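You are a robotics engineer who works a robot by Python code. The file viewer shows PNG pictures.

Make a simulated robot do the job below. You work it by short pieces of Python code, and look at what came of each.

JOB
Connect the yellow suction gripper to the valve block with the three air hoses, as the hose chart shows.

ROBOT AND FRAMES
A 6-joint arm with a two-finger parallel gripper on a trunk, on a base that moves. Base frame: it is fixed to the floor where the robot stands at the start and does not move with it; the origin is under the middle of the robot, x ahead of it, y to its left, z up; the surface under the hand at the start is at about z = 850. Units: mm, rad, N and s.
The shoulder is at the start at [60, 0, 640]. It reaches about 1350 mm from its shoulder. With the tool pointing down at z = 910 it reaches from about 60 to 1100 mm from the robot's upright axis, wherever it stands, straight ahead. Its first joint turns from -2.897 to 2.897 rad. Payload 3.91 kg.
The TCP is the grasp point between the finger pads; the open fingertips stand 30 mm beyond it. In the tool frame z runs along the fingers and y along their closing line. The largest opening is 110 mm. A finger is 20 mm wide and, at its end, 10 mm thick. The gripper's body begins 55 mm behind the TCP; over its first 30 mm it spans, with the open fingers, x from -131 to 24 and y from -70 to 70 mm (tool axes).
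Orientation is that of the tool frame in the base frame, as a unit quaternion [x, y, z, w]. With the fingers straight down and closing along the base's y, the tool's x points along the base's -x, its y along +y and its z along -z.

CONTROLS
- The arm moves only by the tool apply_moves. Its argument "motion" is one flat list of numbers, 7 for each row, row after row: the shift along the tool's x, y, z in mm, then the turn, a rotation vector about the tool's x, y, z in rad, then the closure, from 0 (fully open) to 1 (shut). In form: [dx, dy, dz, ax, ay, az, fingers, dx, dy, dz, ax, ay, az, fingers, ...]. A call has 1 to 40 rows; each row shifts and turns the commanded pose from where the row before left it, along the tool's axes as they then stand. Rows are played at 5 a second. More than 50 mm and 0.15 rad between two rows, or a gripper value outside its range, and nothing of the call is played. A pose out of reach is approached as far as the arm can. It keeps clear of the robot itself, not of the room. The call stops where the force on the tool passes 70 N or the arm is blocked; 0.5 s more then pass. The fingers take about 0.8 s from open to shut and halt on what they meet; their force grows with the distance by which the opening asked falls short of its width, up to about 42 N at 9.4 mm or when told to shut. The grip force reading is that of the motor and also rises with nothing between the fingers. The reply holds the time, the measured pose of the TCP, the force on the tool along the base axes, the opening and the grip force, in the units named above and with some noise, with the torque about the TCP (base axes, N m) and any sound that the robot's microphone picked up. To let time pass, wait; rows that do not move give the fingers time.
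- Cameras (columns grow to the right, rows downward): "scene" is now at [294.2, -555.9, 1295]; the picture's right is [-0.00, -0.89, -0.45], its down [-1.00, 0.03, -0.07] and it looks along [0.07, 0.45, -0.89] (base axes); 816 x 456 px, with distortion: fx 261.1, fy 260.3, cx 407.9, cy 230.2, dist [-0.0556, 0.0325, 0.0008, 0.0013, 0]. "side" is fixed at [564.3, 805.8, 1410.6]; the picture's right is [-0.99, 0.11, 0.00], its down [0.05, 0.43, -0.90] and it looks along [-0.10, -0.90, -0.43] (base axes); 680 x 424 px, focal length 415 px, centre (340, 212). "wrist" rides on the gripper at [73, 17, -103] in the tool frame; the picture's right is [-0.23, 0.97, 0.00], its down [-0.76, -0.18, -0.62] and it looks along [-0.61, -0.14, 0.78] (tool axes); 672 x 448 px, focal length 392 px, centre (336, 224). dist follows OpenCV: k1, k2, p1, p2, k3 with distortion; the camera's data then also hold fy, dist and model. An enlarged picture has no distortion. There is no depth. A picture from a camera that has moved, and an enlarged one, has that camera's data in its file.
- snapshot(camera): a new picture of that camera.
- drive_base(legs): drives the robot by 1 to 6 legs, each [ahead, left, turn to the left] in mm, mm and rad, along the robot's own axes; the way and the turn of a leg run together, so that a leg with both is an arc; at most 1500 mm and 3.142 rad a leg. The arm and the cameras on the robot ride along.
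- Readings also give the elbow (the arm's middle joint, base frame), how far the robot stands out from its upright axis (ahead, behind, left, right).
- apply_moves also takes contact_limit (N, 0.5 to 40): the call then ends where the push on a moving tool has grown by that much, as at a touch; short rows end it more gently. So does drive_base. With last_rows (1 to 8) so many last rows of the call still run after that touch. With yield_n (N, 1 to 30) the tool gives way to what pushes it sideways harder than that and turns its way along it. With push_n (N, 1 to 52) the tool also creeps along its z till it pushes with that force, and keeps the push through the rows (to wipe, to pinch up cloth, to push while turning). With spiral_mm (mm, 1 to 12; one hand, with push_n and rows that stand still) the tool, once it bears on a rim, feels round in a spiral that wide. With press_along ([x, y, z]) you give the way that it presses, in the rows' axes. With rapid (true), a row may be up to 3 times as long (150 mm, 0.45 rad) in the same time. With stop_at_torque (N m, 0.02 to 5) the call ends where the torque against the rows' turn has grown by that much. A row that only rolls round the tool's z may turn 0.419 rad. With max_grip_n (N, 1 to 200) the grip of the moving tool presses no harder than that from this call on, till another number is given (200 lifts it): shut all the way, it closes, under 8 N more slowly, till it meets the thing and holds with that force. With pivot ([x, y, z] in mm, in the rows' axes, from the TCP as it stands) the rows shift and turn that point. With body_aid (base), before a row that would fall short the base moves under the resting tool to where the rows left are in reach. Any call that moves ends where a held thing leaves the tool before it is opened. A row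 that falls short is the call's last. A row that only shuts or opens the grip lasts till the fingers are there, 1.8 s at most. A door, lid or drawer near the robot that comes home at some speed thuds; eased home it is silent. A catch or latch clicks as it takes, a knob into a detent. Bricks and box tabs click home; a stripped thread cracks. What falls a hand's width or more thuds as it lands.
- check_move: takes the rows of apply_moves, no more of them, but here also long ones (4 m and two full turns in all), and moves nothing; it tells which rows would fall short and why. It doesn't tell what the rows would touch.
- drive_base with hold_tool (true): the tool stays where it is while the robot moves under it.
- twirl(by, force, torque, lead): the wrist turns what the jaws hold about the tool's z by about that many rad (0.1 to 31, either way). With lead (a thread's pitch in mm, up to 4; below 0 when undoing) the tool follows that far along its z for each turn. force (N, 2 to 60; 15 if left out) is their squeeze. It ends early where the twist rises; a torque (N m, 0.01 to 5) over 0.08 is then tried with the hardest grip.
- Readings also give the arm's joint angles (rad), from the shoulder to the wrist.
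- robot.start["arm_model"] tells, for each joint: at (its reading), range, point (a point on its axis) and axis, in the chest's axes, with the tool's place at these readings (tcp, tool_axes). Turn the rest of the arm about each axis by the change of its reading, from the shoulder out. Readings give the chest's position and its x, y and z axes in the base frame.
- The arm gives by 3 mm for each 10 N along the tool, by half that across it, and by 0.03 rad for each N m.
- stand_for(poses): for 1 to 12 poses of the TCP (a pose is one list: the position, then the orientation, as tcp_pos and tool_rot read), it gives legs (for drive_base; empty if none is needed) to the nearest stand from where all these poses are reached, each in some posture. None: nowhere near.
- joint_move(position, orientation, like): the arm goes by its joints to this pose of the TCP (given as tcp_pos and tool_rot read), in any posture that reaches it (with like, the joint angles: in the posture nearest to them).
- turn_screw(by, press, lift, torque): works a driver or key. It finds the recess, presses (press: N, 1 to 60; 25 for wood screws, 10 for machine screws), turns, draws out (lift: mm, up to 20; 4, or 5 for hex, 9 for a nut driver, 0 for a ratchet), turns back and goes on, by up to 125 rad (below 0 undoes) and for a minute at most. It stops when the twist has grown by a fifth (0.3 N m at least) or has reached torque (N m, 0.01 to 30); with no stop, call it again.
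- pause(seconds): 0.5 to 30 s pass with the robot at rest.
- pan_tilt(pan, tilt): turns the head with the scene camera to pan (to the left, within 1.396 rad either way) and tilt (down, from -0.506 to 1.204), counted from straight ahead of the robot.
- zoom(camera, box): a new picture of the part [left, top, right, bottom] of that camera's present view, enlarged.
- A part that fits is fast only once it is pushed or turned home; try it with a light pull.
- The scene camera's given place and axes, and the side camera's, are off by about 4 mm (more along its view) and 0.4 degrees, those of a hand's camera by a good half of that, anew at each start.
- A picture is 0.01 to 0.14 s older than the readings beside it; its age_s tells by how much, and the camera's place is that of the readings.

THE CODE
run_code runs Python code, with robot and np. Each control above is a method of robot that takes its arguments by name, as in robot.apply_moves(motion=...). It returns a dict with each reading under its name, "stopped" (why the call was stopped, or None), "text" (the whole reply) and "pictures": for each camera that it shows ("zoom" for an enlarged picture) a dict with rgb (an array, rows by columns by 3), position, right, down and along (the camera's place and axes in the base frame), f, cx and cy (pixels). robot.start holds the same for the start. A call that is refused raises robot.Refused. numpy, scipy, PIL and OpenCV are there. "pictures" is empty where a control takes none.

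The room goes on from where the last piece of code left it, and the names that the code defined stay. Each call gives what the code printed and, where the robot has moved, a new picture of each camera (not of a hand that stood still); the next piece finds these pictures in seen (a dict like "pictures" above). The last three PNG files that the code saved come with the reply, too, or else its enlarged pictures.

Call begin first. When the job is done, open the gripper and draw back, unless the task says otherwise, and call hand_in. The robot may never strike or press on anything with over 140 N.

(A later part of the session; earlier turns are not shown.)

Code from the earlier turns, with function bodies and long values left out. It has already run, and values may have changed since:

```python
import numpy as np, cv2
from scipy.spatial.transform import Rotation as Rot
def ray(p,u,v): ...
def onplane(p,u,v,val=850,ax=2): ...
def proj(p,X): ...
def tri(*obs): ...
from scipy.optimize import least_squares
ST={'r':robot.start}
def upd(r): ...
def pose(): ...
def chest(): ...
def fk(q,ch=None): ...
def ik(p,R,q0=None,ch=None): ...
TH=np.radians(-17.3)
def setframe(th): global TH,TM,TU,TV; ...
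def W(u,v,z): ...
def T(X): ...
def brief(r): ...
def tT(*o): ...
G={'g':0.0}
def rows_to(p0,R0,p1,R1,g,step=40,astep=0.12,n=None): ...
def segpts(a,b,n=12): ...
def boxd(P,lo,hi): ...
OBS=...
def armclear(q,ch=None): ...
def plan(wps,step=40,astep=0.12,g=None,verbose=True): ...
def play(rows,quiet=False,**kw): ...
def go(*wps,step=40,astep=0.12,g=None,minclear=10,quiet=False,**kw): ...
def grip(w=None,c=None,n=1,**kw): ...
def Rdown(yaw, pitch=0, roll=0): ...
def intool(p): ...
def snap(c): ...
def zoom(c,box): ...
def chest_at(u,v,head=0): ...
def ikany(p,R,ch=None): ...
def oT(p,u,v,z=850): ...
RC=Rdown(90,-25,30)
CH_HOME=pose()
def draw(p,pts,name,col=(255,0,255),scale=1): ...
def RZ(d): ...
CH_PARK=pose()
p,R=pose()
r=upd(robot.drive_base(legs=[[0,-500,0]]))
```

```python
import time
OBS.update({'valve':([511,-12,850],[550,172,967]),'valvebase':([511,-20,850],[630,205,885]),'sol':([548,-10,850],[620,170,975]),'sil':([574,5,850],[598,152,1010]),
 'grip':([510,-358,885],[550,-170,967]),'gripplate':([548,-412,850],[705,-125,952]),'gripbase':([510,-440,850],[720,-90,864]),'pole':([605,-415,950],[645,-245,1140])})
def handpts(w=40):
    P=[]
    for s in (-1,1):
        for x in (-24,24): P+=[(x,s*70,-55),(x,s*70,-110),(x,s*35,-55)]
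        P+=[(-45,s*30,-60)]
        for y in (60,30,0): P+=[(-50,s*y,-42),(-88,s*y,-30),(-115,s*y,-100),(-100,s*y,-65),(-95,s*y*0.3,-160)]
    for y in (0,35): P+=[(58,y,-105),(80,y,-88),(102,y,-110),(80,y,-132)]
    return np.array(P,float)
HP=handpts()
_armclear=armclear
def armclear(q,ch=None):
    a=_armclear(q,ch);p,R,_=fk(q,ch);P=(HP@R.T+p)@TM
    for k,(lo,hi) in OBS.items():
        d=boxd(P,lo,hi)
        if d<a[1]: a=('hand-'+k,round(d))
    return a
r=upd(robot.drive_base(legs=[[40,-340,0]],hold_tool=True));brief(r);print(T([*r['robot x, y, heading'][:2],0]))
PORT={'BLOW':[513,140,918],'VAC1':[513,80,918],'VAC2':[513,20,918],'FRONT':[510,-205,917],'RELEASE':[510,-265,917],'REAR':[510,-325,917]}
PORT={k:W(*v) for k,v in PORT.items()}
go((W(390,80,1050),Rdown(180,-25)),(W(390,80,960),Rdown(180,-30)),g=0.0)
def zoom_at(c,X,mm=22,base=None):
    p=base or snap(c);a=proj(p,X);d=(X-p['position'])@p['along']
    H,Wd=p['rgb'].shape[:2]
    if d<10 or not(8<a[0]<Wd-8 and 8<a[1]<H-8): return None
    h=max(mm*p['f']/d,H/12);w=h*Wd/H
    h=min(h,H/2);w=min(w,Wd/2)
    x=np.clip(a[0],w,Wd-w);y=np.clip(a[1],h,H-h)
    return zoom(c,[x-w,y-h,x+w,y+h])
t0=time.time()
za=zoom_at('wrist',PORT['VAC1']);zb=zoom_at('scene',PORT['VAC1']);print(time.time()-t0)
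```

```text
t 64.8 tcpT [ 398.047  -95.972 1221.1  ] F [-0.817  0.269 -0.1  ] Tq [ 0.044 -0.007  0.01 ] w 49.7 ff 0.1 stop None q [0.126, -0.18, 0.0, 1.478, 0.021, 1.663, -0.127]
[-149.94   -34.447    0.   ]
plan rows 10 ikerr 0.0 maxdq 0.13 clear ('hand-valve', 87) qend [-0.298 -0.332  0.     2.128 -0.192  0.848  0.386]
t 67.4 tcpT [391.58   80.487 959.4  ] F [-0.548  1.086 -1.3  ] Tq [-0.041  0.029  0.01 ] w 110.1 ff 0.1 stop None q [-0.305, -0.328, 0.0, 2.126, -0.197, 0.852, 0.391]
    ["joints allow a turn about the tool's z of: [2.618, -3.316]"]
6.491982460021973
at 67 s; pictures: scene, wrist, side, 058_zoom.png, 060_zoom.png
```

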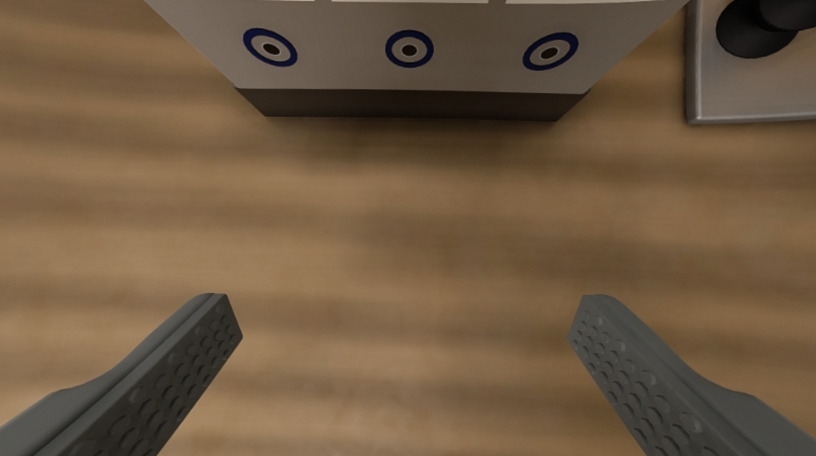

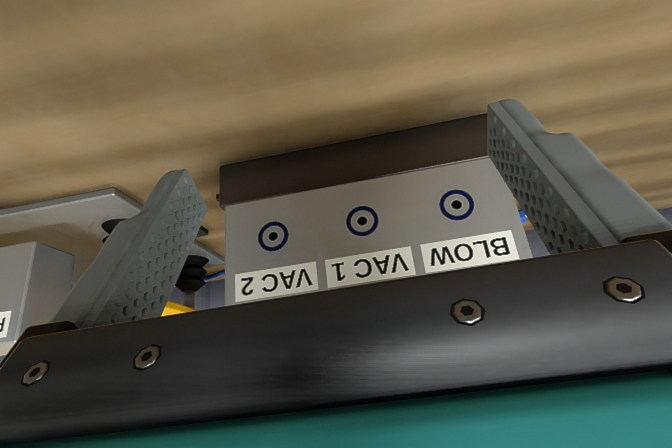

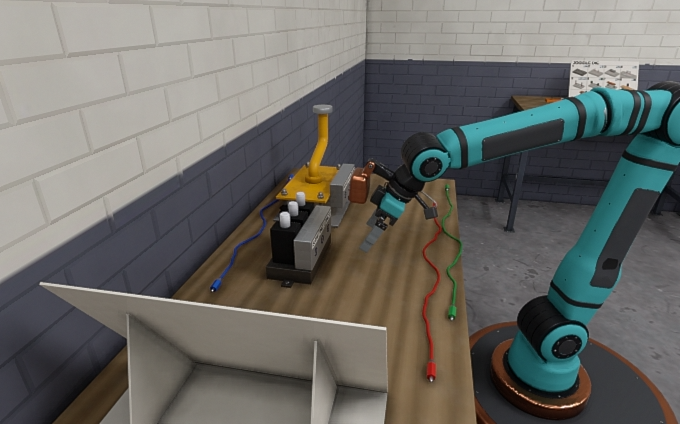

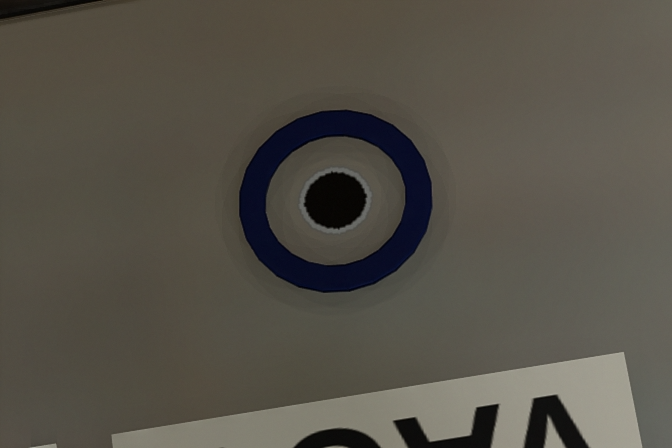

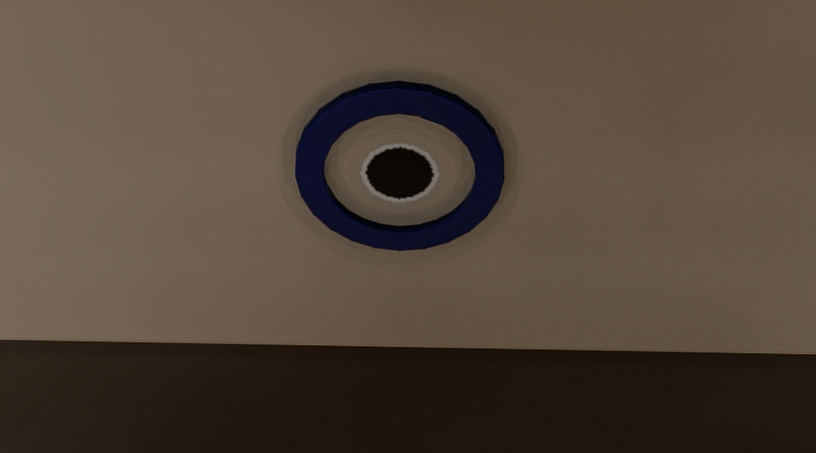

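```python
from scipy import ndimage as ndi
def zoom_pts(c,Xs,mm=20,base=None):
    p=base or snap(c);H,Wd=p['rgb'].shape[:2];A=[]
    for X in Xs:
        d=(X-p['position'])@p['along']
        if d<15: continue
        a=proj(p,X)
        if 5<a[0]<Wd-5 and 5<a[1]<H-5:
            m=mm*p['f']/d;A+=[a-m,a+m]
    if not A: return None
    A=np.array(A);lo=A.min(0);hi=A.max(0);cen=(lo+hi)/2
    h=max((hi[1]-lo[1])/2,(hi[0]-lo[0])/2*H/Wd,H/12);h=min(h,H/2);w=h*Wd/H
    x=np.clip(cen[0],w,Wd-w);y=np.clip(cen[1],h,H-h)
    return zoom(c,[x-w,y-h,x+w,y+h])
def find_port(p,X,res=0.1,half=20):
    # rectify on the face plane, find the ring, then the dark hole
    n=int(half/res);g=np.arange(-n,n+1)*res
    P=X[None,None]+g[None,:,None]*(-TV)+g[:,None,None]*np.array([0,0,-1.])
    D=P-p['position'];z=D@p['along']
    if z.min()<5: return None
    mx=(p['cx']+p['f']*(D@p['right'])/z).astype(np.float32);my=(p['cy']+p['f']*(D@p['down'])/z).astype(np.float32)
    im=cv2.remap(p['rgb'],mx,my,cv2.INTER_LINEAR,borderValue=(255,0,0)).astype(float)
    im=cv2.GaussianBlur(im,(0,0),1.5)
    blue=(im[...,2]>1.5*im[...,0]+8)&(im[...,2]>1.4*im[...,1]+5)
    L,k=ndi.label(blue)
    if not k: return None
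    sz=ndi.sum(blue,L,range(1,k+1));m=L==1+np.argmax(sz)
    fill=ndi.binary_fill_holes(m)
    if not 240<fill.sum()*res*res<460: return None
    cy,cx=ndi.center_of_mass(fill);yy,xx=np.mgrid[:2*n+1,:2*n+1]
    gray=im.mean(2)
    for rad in (5.5,5,4.8):
        near=np.hypot(xx-cx,yy-cy)*res<rad
        lo_,hi_=np.percentile(gray[near],10),np.percentile(gray[near],80)
        dark=near&(gray<(lo_+hi_)/2);L,k=ndi.label(dark)
        if not k: return None
        sz=ndi.sum(dark,L,range(1,k+1));h=L==1+np.argmax(sz);cy,cx=ndi.center_of_mass(h)
    dia=2*np.sqrt(h.sum()/np.pi)*res
    if not 4.5<dia<7.5: return None
    return proj(p,X+(cx-n)*res*(-TV)+(cy-n)*res*np.array([0,0,-1.])),dia
OBSV=[]
def collect(names,cams=('wrist','scene')):
    upd(robot.pause(seconds=0.5))
    for c in cams:
        p=zoom_pts(c,[PORT[k] for k in names])
        if p is None: print(c,'none');continue
        out=[]
        for k in names:
            f=find_port(p,PORT[k])
            if f: OBSV.append((c,{a:b for a,b in p.items() if a!='rgb'},k,f[0]));out.append((k,round(f[1],1),np.round(f[0]-proj(p,PORT[k]))))
        print(c,out)
VB=['BLOW','VAC1','VAC2'];GB=['FRONT','RELEASE','REAR']
collect(VB)
def views(vc): return [(W(400,vc-70,945),Rdown(205,-42)),(W(420,vc,945),Rdown(180,-45,22)),(W(420,vc,945),Rdown(180,-45,-22)),(W(400,vc+70,945),Rdown(155,-42)),(W(330,vc,1010),Rdown(180,-42)),(W(425,vc,935),Rdown(180,-22))]
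for v in views(80):
    go(v,quiet=True);collect(VB)
```

```text
wrist [('BLOW', np.float64(6.3), array([ -0., -10.])), ('VAC1', np.float64(6.4), array([ -1., -12.])), ('VAC2', np.float64(6.4), array([ -3., -12.]))]
scene [('BLOW', np.float64(5.9), array([ -9., -32.])), ('VAC1', np.float64(6.0), array([ -5., -28.])), ('VAC2', np.float64(6.2), array([  2., -24.]))]
wrist [('BLOW', np.float64(6.3), array([-13.,  -9.])), ('VAC1', np.float64(6.3), array([-13., -11.])), ('VAC2', np.float64(6.4), array([-15., -13.]))]
scene [('BLOW', np.float64(6.0), array([ -5., -27.])), ('VAC1', np.float64(6.1), array([ -6., -24.])), ('VAC2', np.float64(6.3), array([ -2., -20.]))]
wrist [('BLOW', np.float64(6.4), array([-2., -8.])), ('VAC1', np.float64(6.4), array([-4., -9.])), ('VAC2', np.float64(6.5), array([ -7., -11.]))]
scene [('BLOW', np.float64(6.0), array([-21., -31.])), ('VAC1', np.float64(6.1), array([-13., -20.])), ('VAC2', np.float64(6.2), array([ -5., -12.]))]
wrist [('BLOW', np.float64(6.3), array([-7., -9.])), ('VAC1', np.float64(6.4), array([ -7., -10.])), ('VAC2', np.float64(6.5), array([-10., -10.]))]
scene [('BLOW', np.float64(5.9), array([ -1., -20.])), ('VAC1', np.float64(6.1), array([  2., -21.])), ('VAC2', np.float64(6.3), array([ 15., -23.]))]
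wrist [('BLOW', np.float64(6.4), array([-1., -7.])), ('VAC1', np.float64(6.4), array([-4., -7.])), ('VAC2', np.float64(6.4), array([-8., -6.]))]
scene [('BLOW', np.float64(6.1), array([-12., -29.])), ('VAC1', np.float64(6.2), array([ -4., -26.])), ('VAC2', np.float64(6.3), array([  5., -24.]))]
wrist [('BLOW', np.float64(6.3), array([-8., -9.])), ('VAC1', np.float64(6.3), array([ -7., -11.])), ('VAC2', np.float64(6.3), array([ -8., -12.]))]
scene [('BLOW', np.float64(6.1), array([ -4., -25.])), ('VAC1', np.float64(6.2), array([ -2., -21.])), ('VAC2', np.float64(6.3), array([  2., -18.]))]
wrist [('BLOW', np.float64(6.3), array([-6., -4.])), ('VAC1', np.float64(6.4), array([-5., -6.])), ('VAC2', np.float64(6.4), array([-7., -8.]))]
scene [('BLOW', np.float64(5.4), array([-14., -36.]))]
at 81 s; pictures: scene, wrist, side, 096_zoom.png, 100_zoom.png, 102_zoom.png
```

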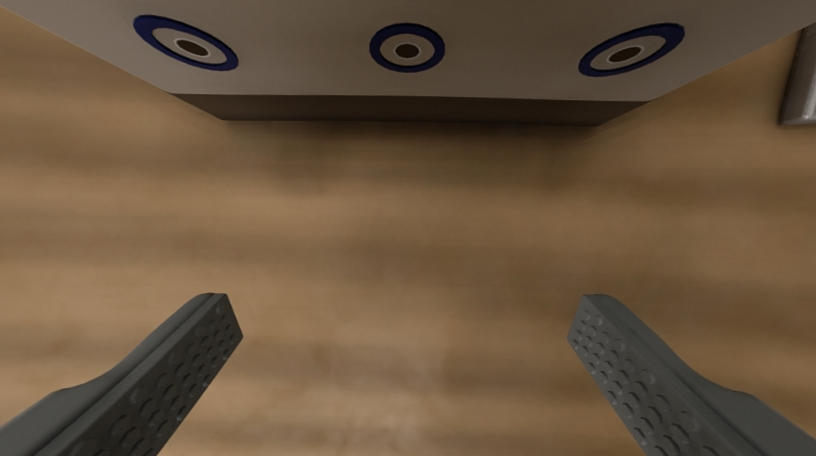

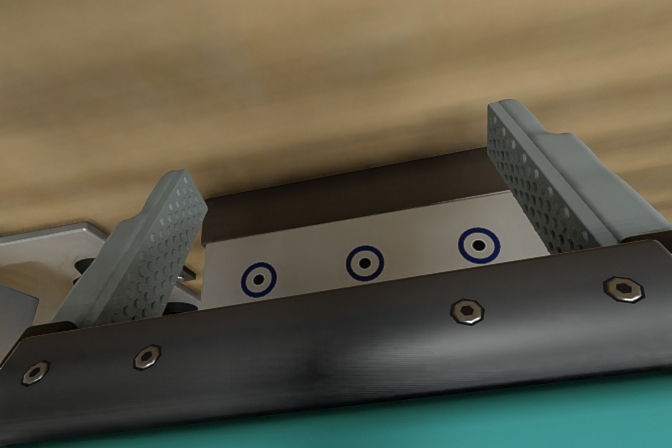

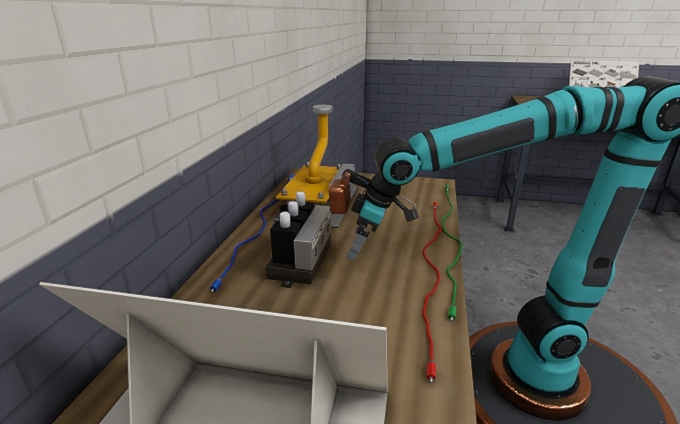

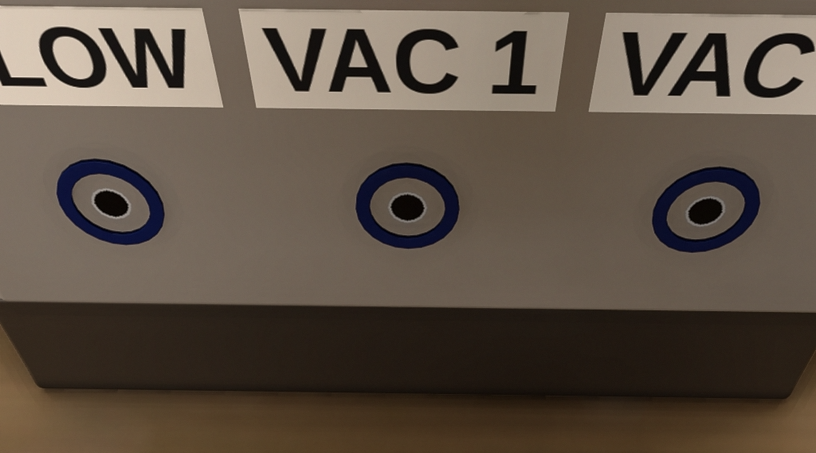

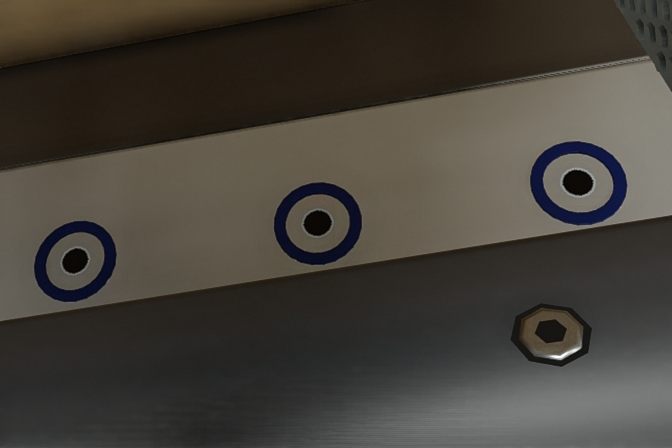

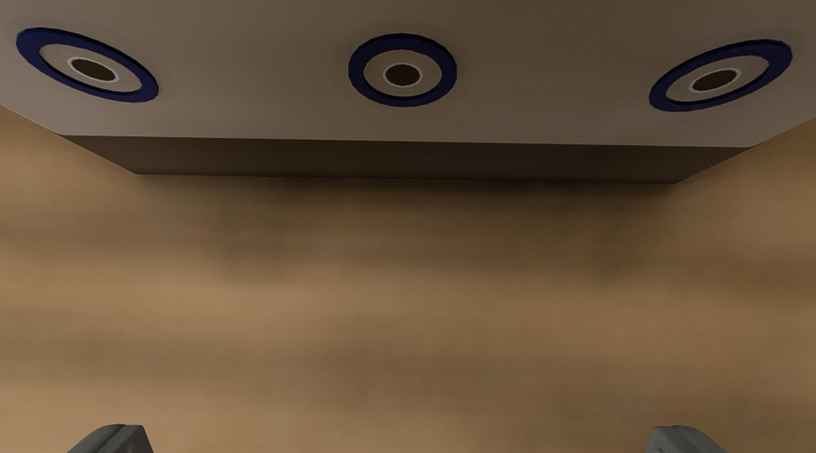

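```python
go((W(380,0,980),Rdown(180,-30)),(W(390,-265,960),Rdown(180,-30)),quiet=True);collect(GB)
for v in views(-265)[:5]+[(W(420,-265,940),Rdown(180,-25))]:
    go(v,quiet=True);collect(GB)
CAL={'wrist':np.zeros(6),'scene':np.zeros(6),'side':np.zeros(6)}
def fix(p,c,x=None):
    x=CAL[c] if x is None else x
    M=np.c_[p['right'],p['down'],p['along']];q=dict(p)
    q['position']=p['position']+M@x[:3];M=M@Rot.from_rotvec(x[3:]/1000).as_matrix()
    q['right'],q['down'],q['along']=M.T;return q
names=VB+GB
def resid(x):
    cal={'wrist':x[:6],'scene':x[6:12]};P=x[12:].reshape(-1,3);r=[]
    for c,p,k,uv in OBSV:
        q=fix(p,c,cal[c]);X=P[names.index(k)];d=np.linalg.norm(X-q['position'])
        r+=list((proj(q,X)-uv)*((X-q['position'])@q['along'])/q['f']/0.3)
    return np.r_[r,x[:3]/2.5,x[3:6]/5,x[6:9]/4,x[9:12]/8]
s=least_squares(resid,np.r_[np.zeros(12),np.ravel([PORT[k] for k in names])])
cov=np.linalg.inv(s.jac.T@s.jac);sig=np.sqrt(np.diag(cov))
print('rms mm',np.sqrt(np.mean(s.fun[:-12]**2))*0.3,'max',abs(s.fun[:-12]).max()*0.3)
print(s.x[:6],sig[:6]);print(s.x[6:12],sig[6:12])
CAL['wrist']=s.x[:6];CAL['scene']=s.x[6:12]
for i,k in enumerate(names): PORT[k]=s.x[12+3*i:15+3*i];print(k,T(PORT[k]),sig[12+3*i:15+3*i])
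```

```text
wrist [('FRONT', np.float64(6.4), array([ 21., -13.])), ('RELEASE', np.float64(6.4), array([ 17., -14.])), ('REAR', np.float64(6.5), array([ 12., -15.]))]
scene [('FRONT', np.float64(6.1), array([-38., -19.])), ('RELEASE', np.float64(6.3), array([-31., -14.])), ('REAR', np.float64(6.4), array([-21., -10.]))]
wrist [('FRONT', np.float64(6.3), array([ 13., -12.])), ('RELEASE', np.float64(6.4), array([ 14., -15.])), ('REAR', np.float64(6.5), array([ 13., -18.]))]
scene [('FRONT', np.float64(6.2), array([-40., -29.])), ('RELEASE', np.float64(6.4), array([-41., -25.])), ('REAR', np.float64(6.5), array([-37., -19.]))]
wrist [('RELEASE', np.float64(6.5), array([22., -6.])), ('REAR', np.float64(6.5), array([15., -8.]))]
scene [('RELEASE', np.float64(6.4), array([-38., -13.])), ('REAR', np.float64(6.6), array([-19.,  -4.]))]
wrist [('FRONT', np.float64(6.4), array([  6., -15.])), ('RELEASE', np.float64(6.5), array([  1., -14.])), ('REAR', np.float64(6.6), array([ -5., -13.]))]
scene [('FRONT', np.float64(6.1), array([-23.,  -5.])), ('RELEASE', np.float64(6.4), array([-23.,  -2.])), ('REAR', np.float64(6.6), array([-16.,  -1.]))]
wrist [('FRONT', np.float64(6.5), array([ 20., -21.])), ('RELEASE', np.float64(6.5), array([  8., -17.])), ('REAR', np.float64(6.5), array([ -1., -15.]))]
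scene [('FRONT', np.float64(6.3), array([-35.,  -7.])), ('RELEASE', np.float64(6.4), array([-20.,  -7.])), ('REAR', np.float64(6.5), array([-4., -7.]))]
wrist [('FRONT', np.float64(6.4), array([ 17., -12.])), ('RELEASE', np.float64(6.4), array([ 13., -14.])), ('REAR', np.float64(6.4), array([  8., -15.]))]
scene [('FRONT', np.float64(6.3), array([-32., -15.])), ('RELEASE', np.float64(6.4), array([-28., -11.])), ('REAR', np.float64(6.5), array([-21.,  -8.]))]
wrist [('FRONT', np.float64(6.4), array([28., -8.])), ('RELEASE', np.float64(6.5), array([21., -9.])), ('REAR', np.float64(6.5), array([13., -9.]))]
scene [('FRONT', np.float64(5.9), array([-43., -19.])), ('RELEASE', np.float64(6.1), array([-33., -14.]))]
rms mm 0.5240224214117918 max 1.6252547474743817
[ 1.11  -1.638  1.374 -1.898 -0.277  9.521] [0.427 0.372 0.458 1.284 1.487 1.742]
[  1.616   3.361   5.481   0.25  -10.421   5.319] [0.249 0.246 0.226 1.073 1.465 1.788]
BLOW [515.342 140.391 915.048] [0.237 0.204 0.23 ]
VAC1 [514.15   80.262 914.543] [0.212 0.191 0.217]
VAC2 [512.99   19.921 913.946] [0.219 0.228 0.235]
FRONT [ 509.148 -199.641  915.078] [0.237 0.217 0.24 ]
RELEASE [ 508.003 -259.656  914.394] [0.199 0.191 0.215]
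REAR [ 506.904 -320.039  913.74 ] [0.213 0.224 0.232]
at 98 s; pictures: scene, wrist, side, 139_zoom.png, 143_zoom.png, 145_zoom.png
```

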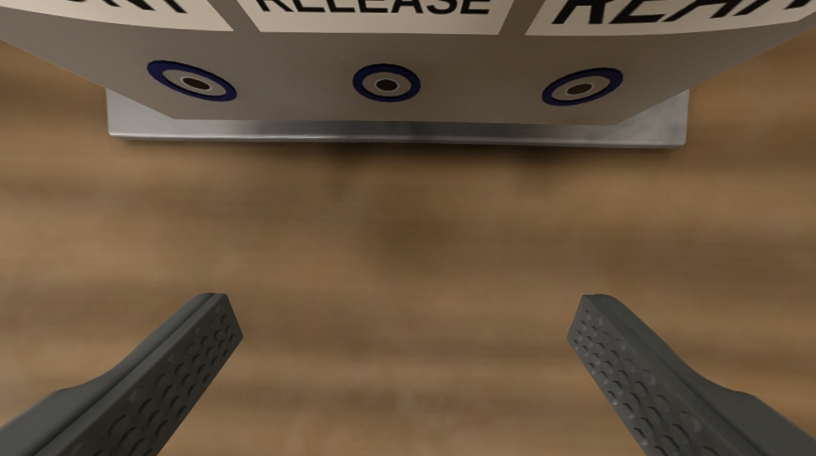

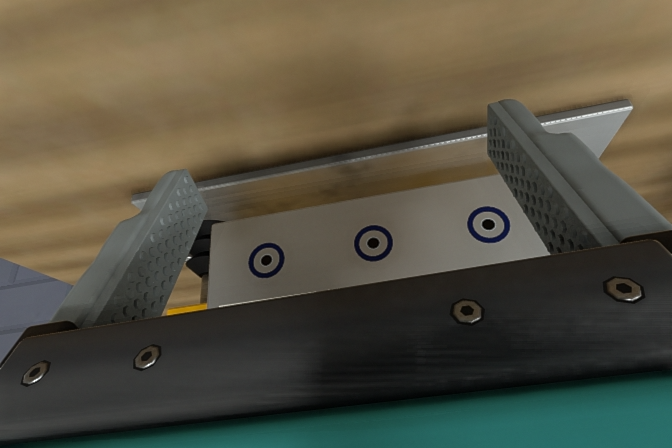

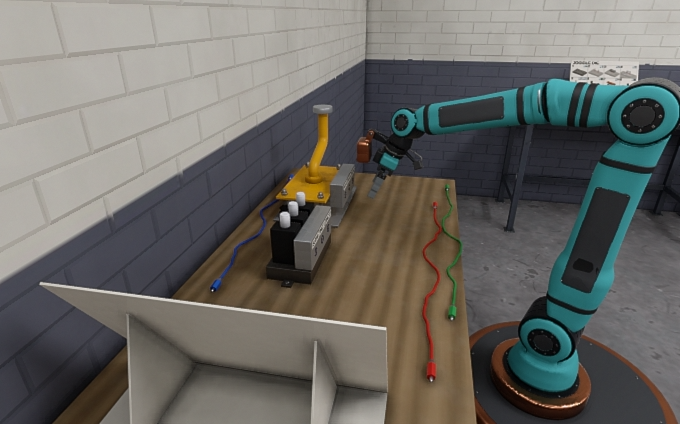

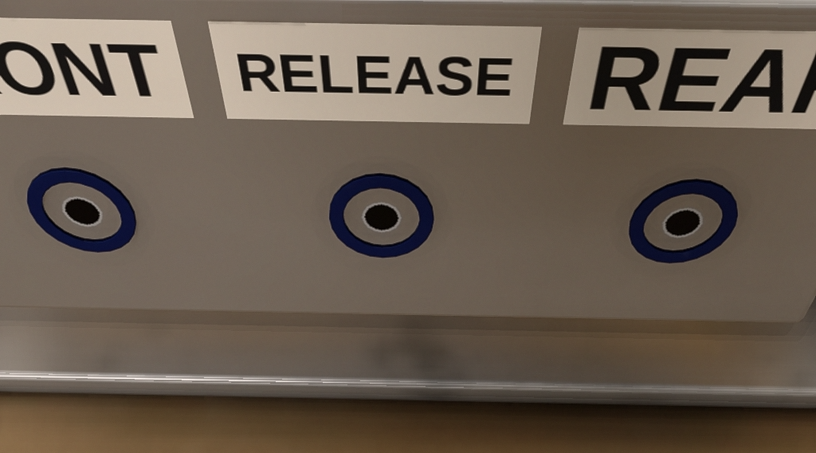

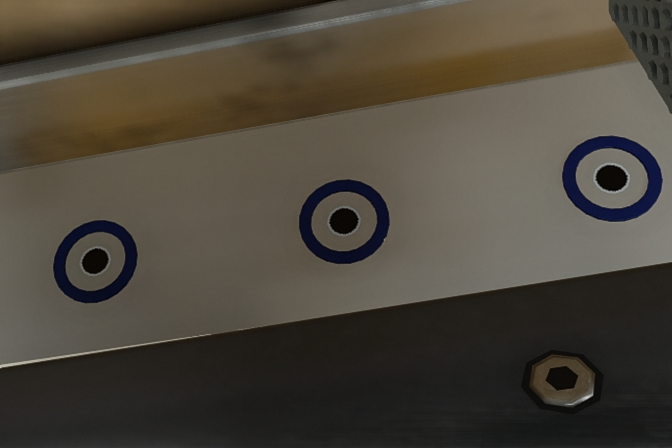

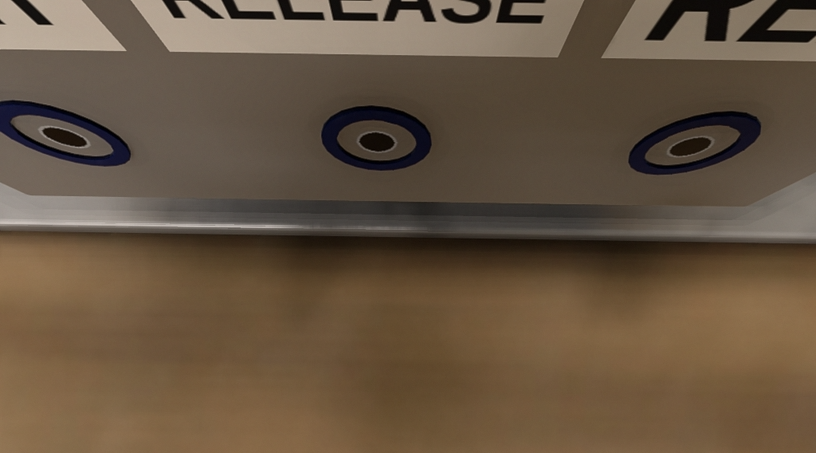

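```python
# group observations by stop: a new view starts when a wrist picture changes place
vid=[];cur=-1;last=None;vpos=[]
for c,p,k,uv in OBSV:
    if c=='wrist' and (last is None or np.linalg.norm(p['position']-last)>3): cur+=1;last=p['position'];vpos.append(last)
    vid.append(cur)
NV=cur+1
def portsof(y):
    d=np.array([-np.sin(y[3]),np.cos(y[3]),0]);n=np.array([np.cos(y[3]),np.sin(y[3]),0])
    return np.array([y[:3]+d*60,y[:3],y[:3]-d*60]+[y[:3]-d*(y[4]+a)+n*y[5] for a in (-60,0,60)])
def resid2(x):
    cal={'wrist':x[:6],'scene':x[6:12]};P=portsof(x[12:18]);dv=x[18:].reshape(-1,6);r=[]
    for (c,p,k,uv),j in zip(OBSV,vid):
        q=fix(p,c,cal[c]);X=P[names.index(k)]
        X=X+dv[j,:3]+np.cross(dv[j,3:]/1000,X-vpos[j])
        r+=list((proj(q,X)-uv)*((X-q['position'])@q['along'])/q['f']/0.12)
    return np.r_[r,x[:3]/2.5,x[3:6]/5,x[6:9]/4,x[9:12]/8,(dv/[.6,.6,.6,5,5,5]).ravel()]
s2=least_squares(resid2,np.r_[s.x[:12],PORT['VAC1'],TH,340,0,np.zeros(6*NV)])
no=2*len(OBSV);print(NV,'rms',np.sqrt(np.mean(s2.fun[:no]**2))*0.12)
print(s2.x[:6],s2.x[6:12],s2.x[12:18],np.degrees(s2.x[15]));print(s2.x[18:].reshape(-1,6))
CAL['wrist']=s2.x[:6];CAL['scene']=s2.x[6:12]
for k,P in zip(names,portsof(s2.x[12:18])): PORT[k]=P
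oldTM=TM.copy();setframe(s2.x[15])
for k,(lo,hi) in list(OBS.items()):
    if k in('table','wall'): continue
    c=(np.array(lo)+hi)/2;d=TM.T@oldTM@c-c;OBS[k]=(np.array(lo)+d,np.array(hi)+d)
for k in names: print(k,T(PORT[k]))
print([T(oldTM@np.array(a)) for a in [(818,667,850),(190,679,850),(797,-586,850),(163,-576,850)]],T(CH_HOME[0]),T(CH_PARK[0]))
RED1=oldTM@np.array([252,392,860]);print(T(RED1))
```

```text
14 rms 0.37171873336136124
[ 0.051 -1.447  3.955  0.91   6.444 -2.615] [ 1.16   1.634  6.923 -2.503 -2.827 -5.631] [516.25  -76.481 913.517  -0.312 340.059  -2.72 ] -17.888714833248038
[[ 0.67   0.725 -0.324 -1.752  3.26   0.052]
 [ 0.168 -0.571 -0.187  2.948  0.797  2.697]
 [-0.345 -0.236  0.177  0.513 -2.188 -2.77 ]
 [ 0.424  0.261  0.013 -2.168 -0.878  1.152]
 [-0.59  -0.396  0.341 -0.594 -3.249 -0.516]
 [-0.037  0.031 -0.005 -0.857  0.801  0.084]
 [-0.292  0.189  0.034  2.084  1.007 -2.841]
 [ 0.015  0.26  -0.083  0.442  1.735  0.257]
 [ 0.598 -0.657 -0.463  6.258  2.382  3.117]
 [-0.029  0.35   0.022 -2.445  0.889 -1.698]
 [-0.638 -0.653  0.266  3.005 -3.359 -1.21 ]
 [ 1.268 -0.079 -0.462 -3.24   3.031 -4.708]
 [-0.997  0.215  0.446  0.073 -0.757 -0.217]
 [-0.221  0.561  0.201 -5.042  1.199  2.981]]
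BLOW [514.784 145.793 913.517]
VAC1 [514.784  85.793 913.517]
VAC2 [514.784  25.793 913.517]
FRONT [ 512.064 -194.266  913.517]
RELEASE [ 512.064 -254.266  913.517]
REAR [ 512.064 -314.266  913.517]
[array([811.104, 675.37 , 850.   ]), array([183.013, 680.916, 850.   ]), array([ 802.979, -577.78 ,  850.   ]), array([ 168.91 , -574.295,  850.   ])] [ 432.565  -75.373 1104.7  ] [ 523.82   596.752 1105.   ]
[247.959 394.569 860.   ]
at 98 s; pictures: none, as the robot has not moved
```

```python
def portsof(y):
    out=[]
    for a in (y[:5],y[5:10]):
        d=np.array([-np.sin(a[3]),np.cos(a[3]),a[4]/1000]);out+=[a[:3]+d*60,a[:3],a[:3]-d*60]
    return np.array(out)
def resid3(x,lev=1e-2,ff=10):
    cal={'wrist':x[:6],'scene':x[6:12]};P=portsof(x[12:22]);fs={'wrist':x[22],'scene':x[23]};dv=x[24:].reshape(-1,6);r=[]
    for (c,p,k,uv),j in zip(OBSV,vid):
        q=fix(p,c,cal[c]);X=P[names.index(k)];q['f']=q['f']*(1+fs[c]/1000)
        X=X+dv[j,:3]+np.cross(dv[j,3:]/1000,X-vpos[j])
        r+=list((proj(q,X)-uv)*((X-q['position'])@q['along'])/q['f']/0.12)
    return np.r_[r,x[:3]/2.5,x[3:6]/5,x[6:9]/4,x[9:12]/8,x[22:24]/ff,x[16]/lev,x[21]/lev,(dv/[.6,.6,.6,5,5,5]).ravel()]
x0=np.r_[s.x[:12],PORT['VAC1'],TH,0,PORT['RELEASE'],TH,0,0,0,np.zeros(6*NV)]
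for lev,ff in [(0.01,0.01),(0.01,10),(20,0.01),(20,10)]:
    s3=least_squares(resid3,x0,args=(lev,ff),x_scale='jac')
    print(lev,ff,'cost',round(s3.cost,1),'rms',round(np.sqrt(np.mean(s3.fun[:no]**2))*0.12,3),s3.x[:6],s3.x[6:12],'\n  ',T(s3.x[12:15]),np.degrees(s3.x[15]),s3.x[16],T(s3.x[17:20]),np.degrees(s3.x[20]),s3.x[21],s3.x[22:24],'dv rms',s3.x[24:].reshape(-1,6).std(0))
for (c,p,k,uv),j,e in list(zip(OBSV,vid,s3.fun[:no].reshape(-1,2)*0.12))[:36]: print(j,c,k,e)
for i in range(4):
    r=robot.pause(seconds=0.5);p=snap('wrist');print(r['tcp_pos'],r['tool_rot'],p['position'],p['along'])
```

```text
0.01 0.01 cost 778.7 rms 0.372 [ 0.051 -1.455  3.955  0.88   6.444 -2.606] [ 1.159  1.638  6.926 -2.47  -2.824 -5.625] 
   [514.8    85.888 913.554] -17.85723603758511 1.0588858964377519e-05 [ 512.053 -254.354  913.481] -17.91959483615184 -1.3044593270837106e-05 [-0.  0.] dv rms [0.569 0.432 0.271 2.836 2.053 2.27 ]
0.01 10 cost 730.4 rms 0.356 [ 0.344 -2.508 10.532 -2.147  5.179 -2.736] [ 1.32   1.569  7.    -5.067 -3.564 -6.236] 
   [514.633  85.862 913.255] -17.85105005842341 9.055719878396621e-06 [ 511.897 -254.385  913.175] -17.893730961402337 -9.867885094900335e-06 [-28.107   0.398] dv rms [0.601 0.484 0.276 2.718 2.087 2.705]
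20 0.01 cost 778.6 rms 0.372 [ 0.058 -1.458  3.955  0.86   6.428 -2.831] [ 1.139  1.636  6.928 -2.484 -2.614 -5.705] 
   [514.801  85.911 913.546] -17.8535389448382 0.19848435953239632 [ 512.053 -254.378  913.481] -17.919982848591275 -0.6752846726190437 [-0.  0.] dv rms [0.568 0.432 0.269 2.854 2.015 2.264]
20 10 cost 730.4 rms 0.356 [ 0.344 -2.508 10.531 -2.142  5.179 -2.769] [ 1.318  1.569  7.001 -5.071 -3.534 -6.249] 
   [514.633  85.881 913.249] -17.849056508024134 0.3264354293449019 [ 511.897 -254.404  913.176] -17.894953504060922 -0.3837656180322711 [-28.101   0.403] dv rms [0.6   0.484 0.274 2.732 2.056 2.7  ]
0 wrist BLOW [-0.923  0.227]
0 wrist VAC1 [-0.554  0.295]
0 wrist VAC2 [-0.075  0.347]
0 scene BLOW [-0.354  0.235]
0 scene VAC1 [-0.534  0.115]
0 scene VAC2 [-0.78  -0.016]
1 wrist BLOW [0.281 0.08 ]
1 wrist VAC1 [0.564 0.013]
1 wrist VAC2 [ 0.869 -0.059]
1 scene BLOW [ 0.301 -0.066]
1 scene VAC1 [0.747 0.179]
1 scene VAC2 [0.593 0.189]
2 wrist BLOW [0.284 0.076]
2 wrist VAC1 [0.342 0.019]
2 wrist VAC2 [ 0.53  -0.034]
2 scene BLOW [ 0.255 -0.031]
2 scene VAC1 [0.535 0.117]
2 scene VAC2 [0.319 0.122]
3 wrist BLOW [-0.47   0.139]
3 wrist VAC1 [-0.524  0.358]
3 wrist VAC2 [-0.236  0.359]
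3 scene BLOW [-0.216  0.07 ]
3 scene VAC1 [-0.326  0.041]
3 scene VAC2 [-0.811  0.095]
4 wrist BLOW [-0.057 -0.099]
4 wrist VAC1 [-0.268 -0.154]
4 wrist VAC2 [ 0.019 -0.354]
4 scene BLOW [-0.487  0.063]
4 scene VAC1 [-0.001 -0.123]
4 scene VAC2 [ 0.281 -0.254]
5 wrist BLOW [-0.182 -0.03 ]
5 wrist VAC1 [-0.15  -0.007]
5 wrist VAC2 [0.01  0.009]
5 scene BLOW [-0.198 -0.025]
5 scene VAC1 [-0.047 -0.01 ]
5 scene VAC2 [-0.066 -0.013]
[323.7, -378.9, 938.7] [0.147, 0.965, -0.035, 0.214] [ 224.7 -328.1 1001.5] [ 0.797 -0.401 -0.451]
[323.6, -378.9, 938.7] [0.147, 0.965, -0.035, 0.214] [ 224.7 -328.1 1001.5] [ 0.797 -0.401 -0.451]
[323.6, -378.9, 938.7] [0.147, 0.965, -0.035, 0.214] [ 224.7 -328.1 1001.6] [ 0.797 -0.401 -0.451]
[323.7, -378.9, 938.7] [0.147, 0.965, -0.035, 0.214] [ 224.7 -328.1 1001.6] [ 0.797 -0.401 -0.451]
at 100 s; pictures: scene, wrist, side
```

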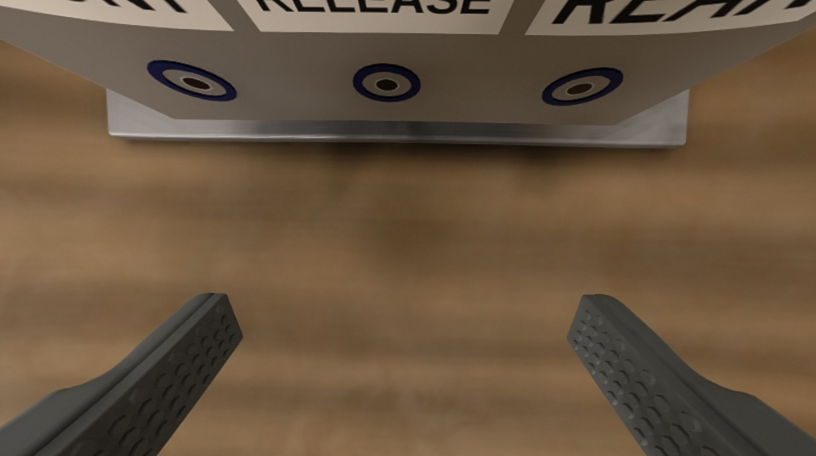

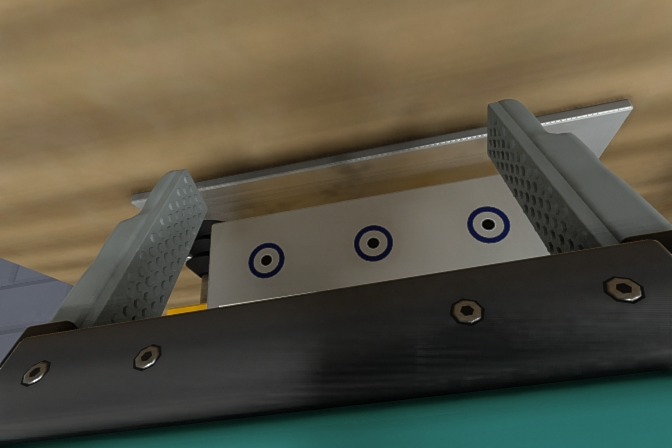

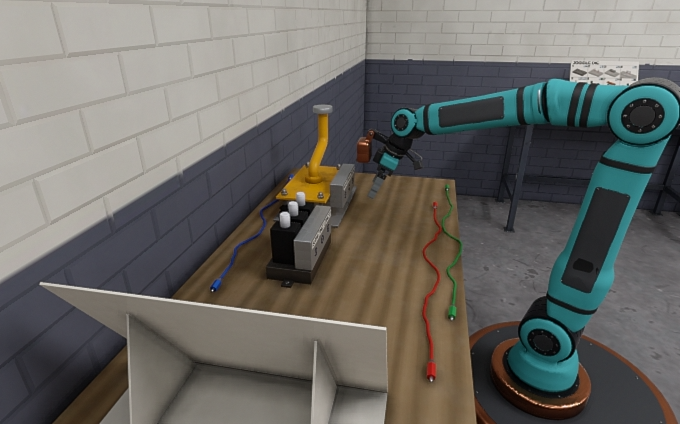

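```python
def portsof(y):
    d=np.array([-np.sin(y[3]),np.cos(y[3]),0]);n=np.array([np.cos(y[3]),np.sin(y[3]),0])
    return np.array([y[:3]+d*60,y[:3],y[:3]-d*60]+[y[:3]-d*(y[4]+a)+n*y[5] for a in (-60,0,60)])
def resid4(x):
    P=portsof(x[12:18]);dv=x[18:].reshape(-1,8);r=[]
    for (c,p,k,uv),j in zip(OBSV,vid):
        cal=x[:6] if c=='wrist' else x[6:12]+np.array([dv[j,7]*.1,-dv[j,6]*.1,0,dv[j,6],dv[j,7],0])
        q=fix(p,c,cal);X=P[names.index(k)]
        X=X+dv[j,:3]+np.cross(dv[j,3:6]/1000,X-vpos[j])
        r+=list((proj(q,X)-uv)*((X-q['position'])@q['along'])/q['f']/0.12)
    return np.r_[r,x[:3]/2.5,x[3:6]/5,x[6:9]/4,x[9:12]/8,(dv/[.5,.5,.5,3,3,3,5,5]).ravel()]
s4=least_squares(resid4,np.r_[s2.x[:18],np.zeros(8*NV)],x_scale='jac')
print('rms',np.sqrt(np.mean(s4.fun[:no]**2))*0.12,s4.x[:6],s4.x[6:12],s4.x[12:18],np.degrees(s4.x[15]));print(s4.x[18:].reshape(-1,8))
CAL['wrist']=s4.x[:6];CAL['scene']=s4.x[6:12]
for k,P in zip(names,portsof(s4.x[12:18])): PORT[k]=P
setframe(s4.x[15])
for k in names: print(k,T(PORT[k]))
r=go((W(380,-200,1020),Rdown(180,-20)),(W(300,200,1020),Rdown(225,-20)),(RED1+W(0,-25,110),Rdown(270,-20)),g=1-40/110)
```

```text
rms 0.088828997624202 [ 0.547 -0.091  3.899  1.385  2.059 -2.156] [ 2.258  2.194  6.01   2.834 -6.735 -2.515] [515.734 -77.229 914.725  -0.318 339.951  -0.577] -18.210650775579417
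[[-0.052  1.008 -0.12   2.494  1.606  0.604 -3.575 -5.192]
 [-0.026 -0.446 -0.062 -1.622  0.835  0.361 -2.585  5.445]
 [-0.385 -0.272  0.309 -1.254 -1.706 -0.649 -0.338  3.103]
 [-0.075  0.549  0.106  1.125 -0.736  1.169 -1.94  -4.023]
 [ 0.192 -0.631  0.197 -1.849 -1.888 -0.975  3.46  -0.948]
 [ 0.273 -0.144 -0.151 -0.8    0.61  -0.005 -0.872  0.889]
 [ 0.07  -0.064 -0.17   0.614  0.787 -0.407  0.457 -0.236]
 [ 0.102  0.278 -0.156  1.529  0.825  0.267  0.404 -1.93 ]
 [-0.099 -0.524 -0.29   0.103  2.286  0.3   -3.554  6.324]
 [ 0.105  0.373  0.03  -0.119 -0.174  1.564  1.933 -3.099]
 [ 0.096 -1.074 -0.028 -1.181 -0.311 -3.689  4.709  6.737]
 [-0.3    0.123 -0.059  0.884  0.889 -0.914 -2.284 -3.224]
 [-0.117 -0.18   0.098 -0.564 -0.684 -0.562  0.921  1.724]
 [ 0.206  1.005  0.303 -1.051 -1.532  1.202  4.027 -7.849]]
BLOW [514.038 147.812 914.725]
VAC1 [514.038  87.812 914.725]
VAC2 [514.038  27.812 914.725]
FRONT [ 513.461 -192.138  914.725]
RELEASE [ 513.461 -252.138  914.725]
REAR [ 513.461 -312.138  914.725]
plan rows 21 ikerr 0.0 maxdq 0.11 clear ('hand-chart', 7) qend [-0.776 -0.194  0.     1.971  0.271  1.125 -0.87 ]
Traceback (most recent call last):
  File "code24", line 19, in <module>
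    r=go((W(380,-200,1020),Rdown(180,-20)),(W(300,200,1020),Rdown(225,-20)),(RED1+W(0,-25,110),Rdown(270,-20)),g=1-40/110)
  File "code7", line 45, in go
    if err>2 or worst[1]<minclear: raise RuntimeError('unsafe plan %s %s'%(err,worst))
                                   ^^^^^^^^^^^^^^^^^^^^^^^^^^^^^^^^^^^^^^^^^^^^^^^^^^^
RuntimeError: unsafe plan 7.000300850616338e-13 ('hand-chart', 7)
at 100 s; pictures: none, as the robot has not moved
```

```python
OBS.pop('chart')
for i in range(5):
    z0=850+55*i;OBS['chart%d'%i]=([312,449+0.575*(z0-850),z0],[742,650,z0+55])
OBS['table']=([168,-580,810],[805,1700,851])
r=go((W(380,-200,1020),Rdown(180,-20)),(W(300,200,1020),Rdown(225,-20)),(RED1+W(0,-25,110),Rdown(270,-20)),g=1-40/110)
def look(X,mm=35):
    upd(robot.pause(seconds=0.5));out={}
    for c in ('wrist','scene'):
        p=zoom_at(c,X,mm)
        out[c]=fix(p,c) if p else None
    return out['wrist'],out['scene']
Lw,Ls=look(RED1)
```

```text
plan rows 21 ikerr 0.0 maxdq 0.11 clear ('hand-grip', 70) qend [-0.776 -0.194  0.     1.971  0.271  1.125 -0.87 ]
t 105.0 tcpT [245.709 371.178 974.1  ] F [ 0.946 -0.636 -0.5  ] Tq [0.016 0.016 0.02 ] w 40.1 ff 0.2 stop None q [-0.78, -0.197, 0.0, 1.967, 0.272, 1.131, -0.859]
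    ["joints allow a turn about the tool's z of: [3.84, -2.094]"]
at 105 s; pictures: scene, wrist, side, 159_zoom.png, 161_zoom.png
```

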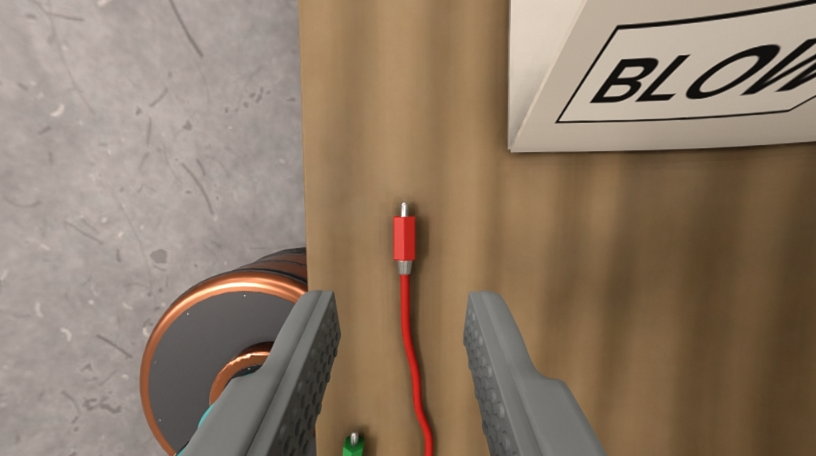

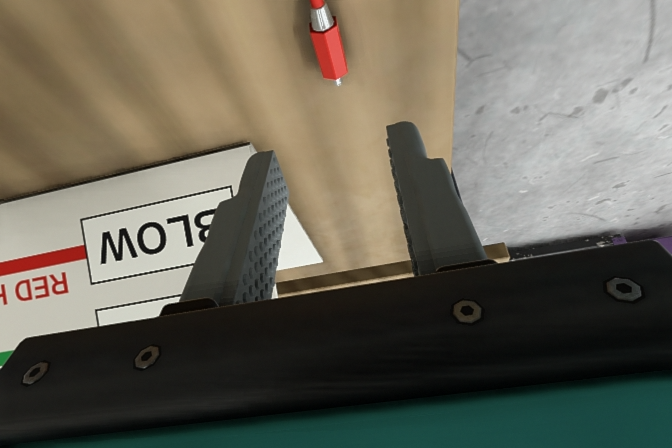

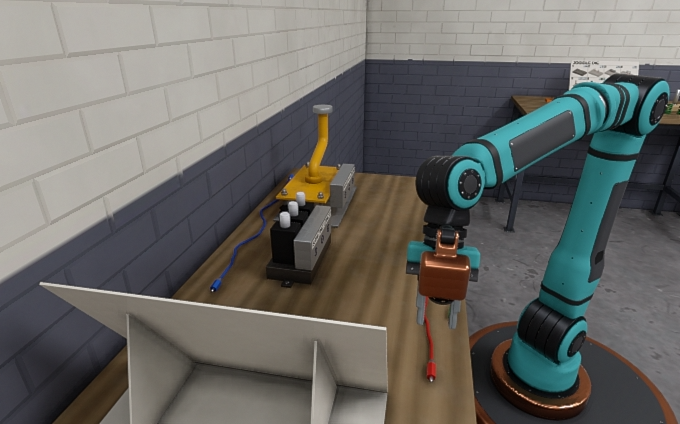

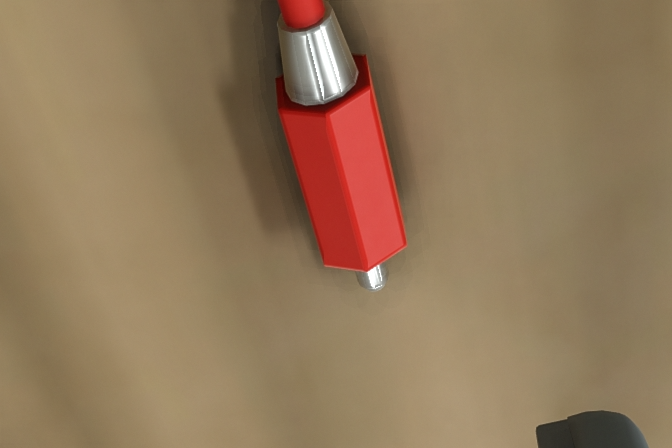

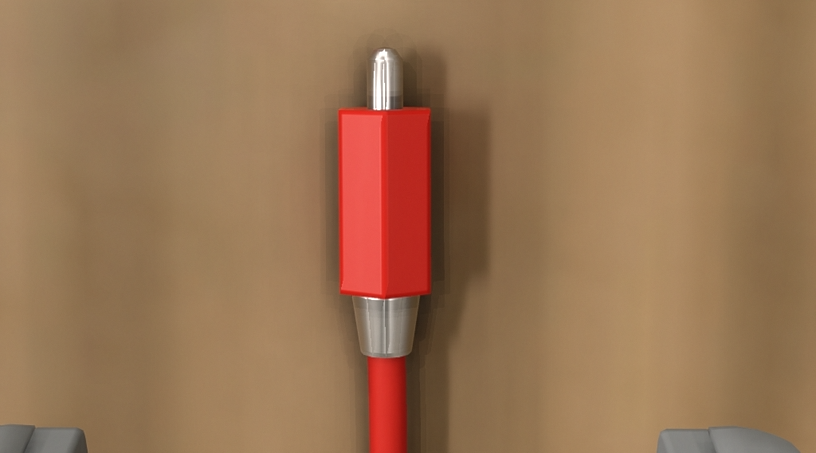

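```python
for n,a,b in [('ridge front',(388,109),(369,271)),('ridge rear',(387,297),(327,111)),('R front',(431,108),(324,265)),('L front',(338,110),(408,244)),('R rear',(431,294),(278,108)),('L rear',(340,293),(371,85)),('tip ball',(385,64),(373,277))]:
    print(n,tT((Ls,*a),(Lw,*b)))
for n,a in [('tip',(385,46)),('stemL',(367,85)),('stemR',(403,85)),('collar end',(387,355)),('hoseL',(369,400)),('hoseR',(407,400))]: print(n,oT(Ls,*a,858))
```

```text
ridge front (array([243.593, 412.241, 860.95 ]), [0.3, 0.3])
ridge rear (array([243.439, 383.71 , 860.746]), [0.1, 0.1])
R front (array([250.462, 412.147, 856.993]), [0.1, 0.1])
L front (array([236.249, 411.896, 857.192]), [0.1, 0.1])
R rear (array([250.365, 383.428, 857.419]), [0.1, 0.1])
L rear (array([236.322, 383.605, 857.473]), [0.1, 0.1])
tip ball (array([243.382, 418.845, 854.336]), [0.1, 0.1])
tip [243.378 421.577 858.   ]
stemL [240.625 415.718 858.   ]
stemR [246.075 415.7   858.   ]
collar end [243.463 373.96  858.   ]
hoseL [240.627 366.804 858.   ]
hoseR [246.543 366.807 858.   ]
at 105 s; pictures: none, as the robot has not moved
```

```python
PIT=-20
def grasp_pose(F,ang,pit=PIT,roll=0,back=15.5,dz=-2.5):
    a=np.radians(ang);d=W(np.cos(a),np.sin(a),0);R=Rdown(ang+180,pit,roll)
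    return F-back*d+[0,0,dz]-30*R[:,2],R
def perr(p1,R1):
    p,R=pose();return T(p-p1),np.degrees(T(Rot.from_matrix(R@R1.T).as_rotvec()))
def settle(p1,R1,n=3,tol=0.4,atol=0.35):
    for i in range(n):
        e,a=perr(p1,R1)
        if abs(e).max()<tol and abs(a).max()<atol: break
        p,R=pose()
        play(rows_to(p,R,p+(p1-p)*0.9,R1,G['g'])+[[0,0,0,0,0,0,G['g']]],quiet=True)
    print('settle',*perr(p1,R1))
def lowest():
    p,R=pose();w=ST['r']['gripper_width']/2
    return min((p+R@np.array([x,y,30]))[2] for x in(-10,10) for y in (-w-10,w+10))
Fr=W(243.4,412.1,857)
gp,gR=grasp_pose(Fr,90)
go((gp+[0,0,25],gR),g=1-30/110,step=25)
settle(gp+[0,0,25],gR)
Lw,Ls=look(Fr-W(0,14,0),30)
print(lowest())
```

```text
plan rows 3 ikerr 0.0 maxdq 0.06 clear ('hand-chart1', 24) qend [-0.799 -0.159  0.     2.055  0.285  1.004 -0.883]
t 106.5 tcpT [243.366 386.619 907.1  ] F [ 0.567 -0.445  0.1  ] Tq [-0.006 -0.013 -0.01 ] w 30.0 ff 0.0 stop None q [-0.803, -0.157, 0.0, 2.054, 0.288, 1.005, -0.883]
    ["joints allow a turn about the tool's z of: [3.84, -2.094]"]
settle [-0.729  0.472  1.009] [-0.027 -0.059 -0.224]
876.9627940363446
at 109 s; pictures: scene, wrist, side, 169_zoom.png, 171_zoom.png
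```

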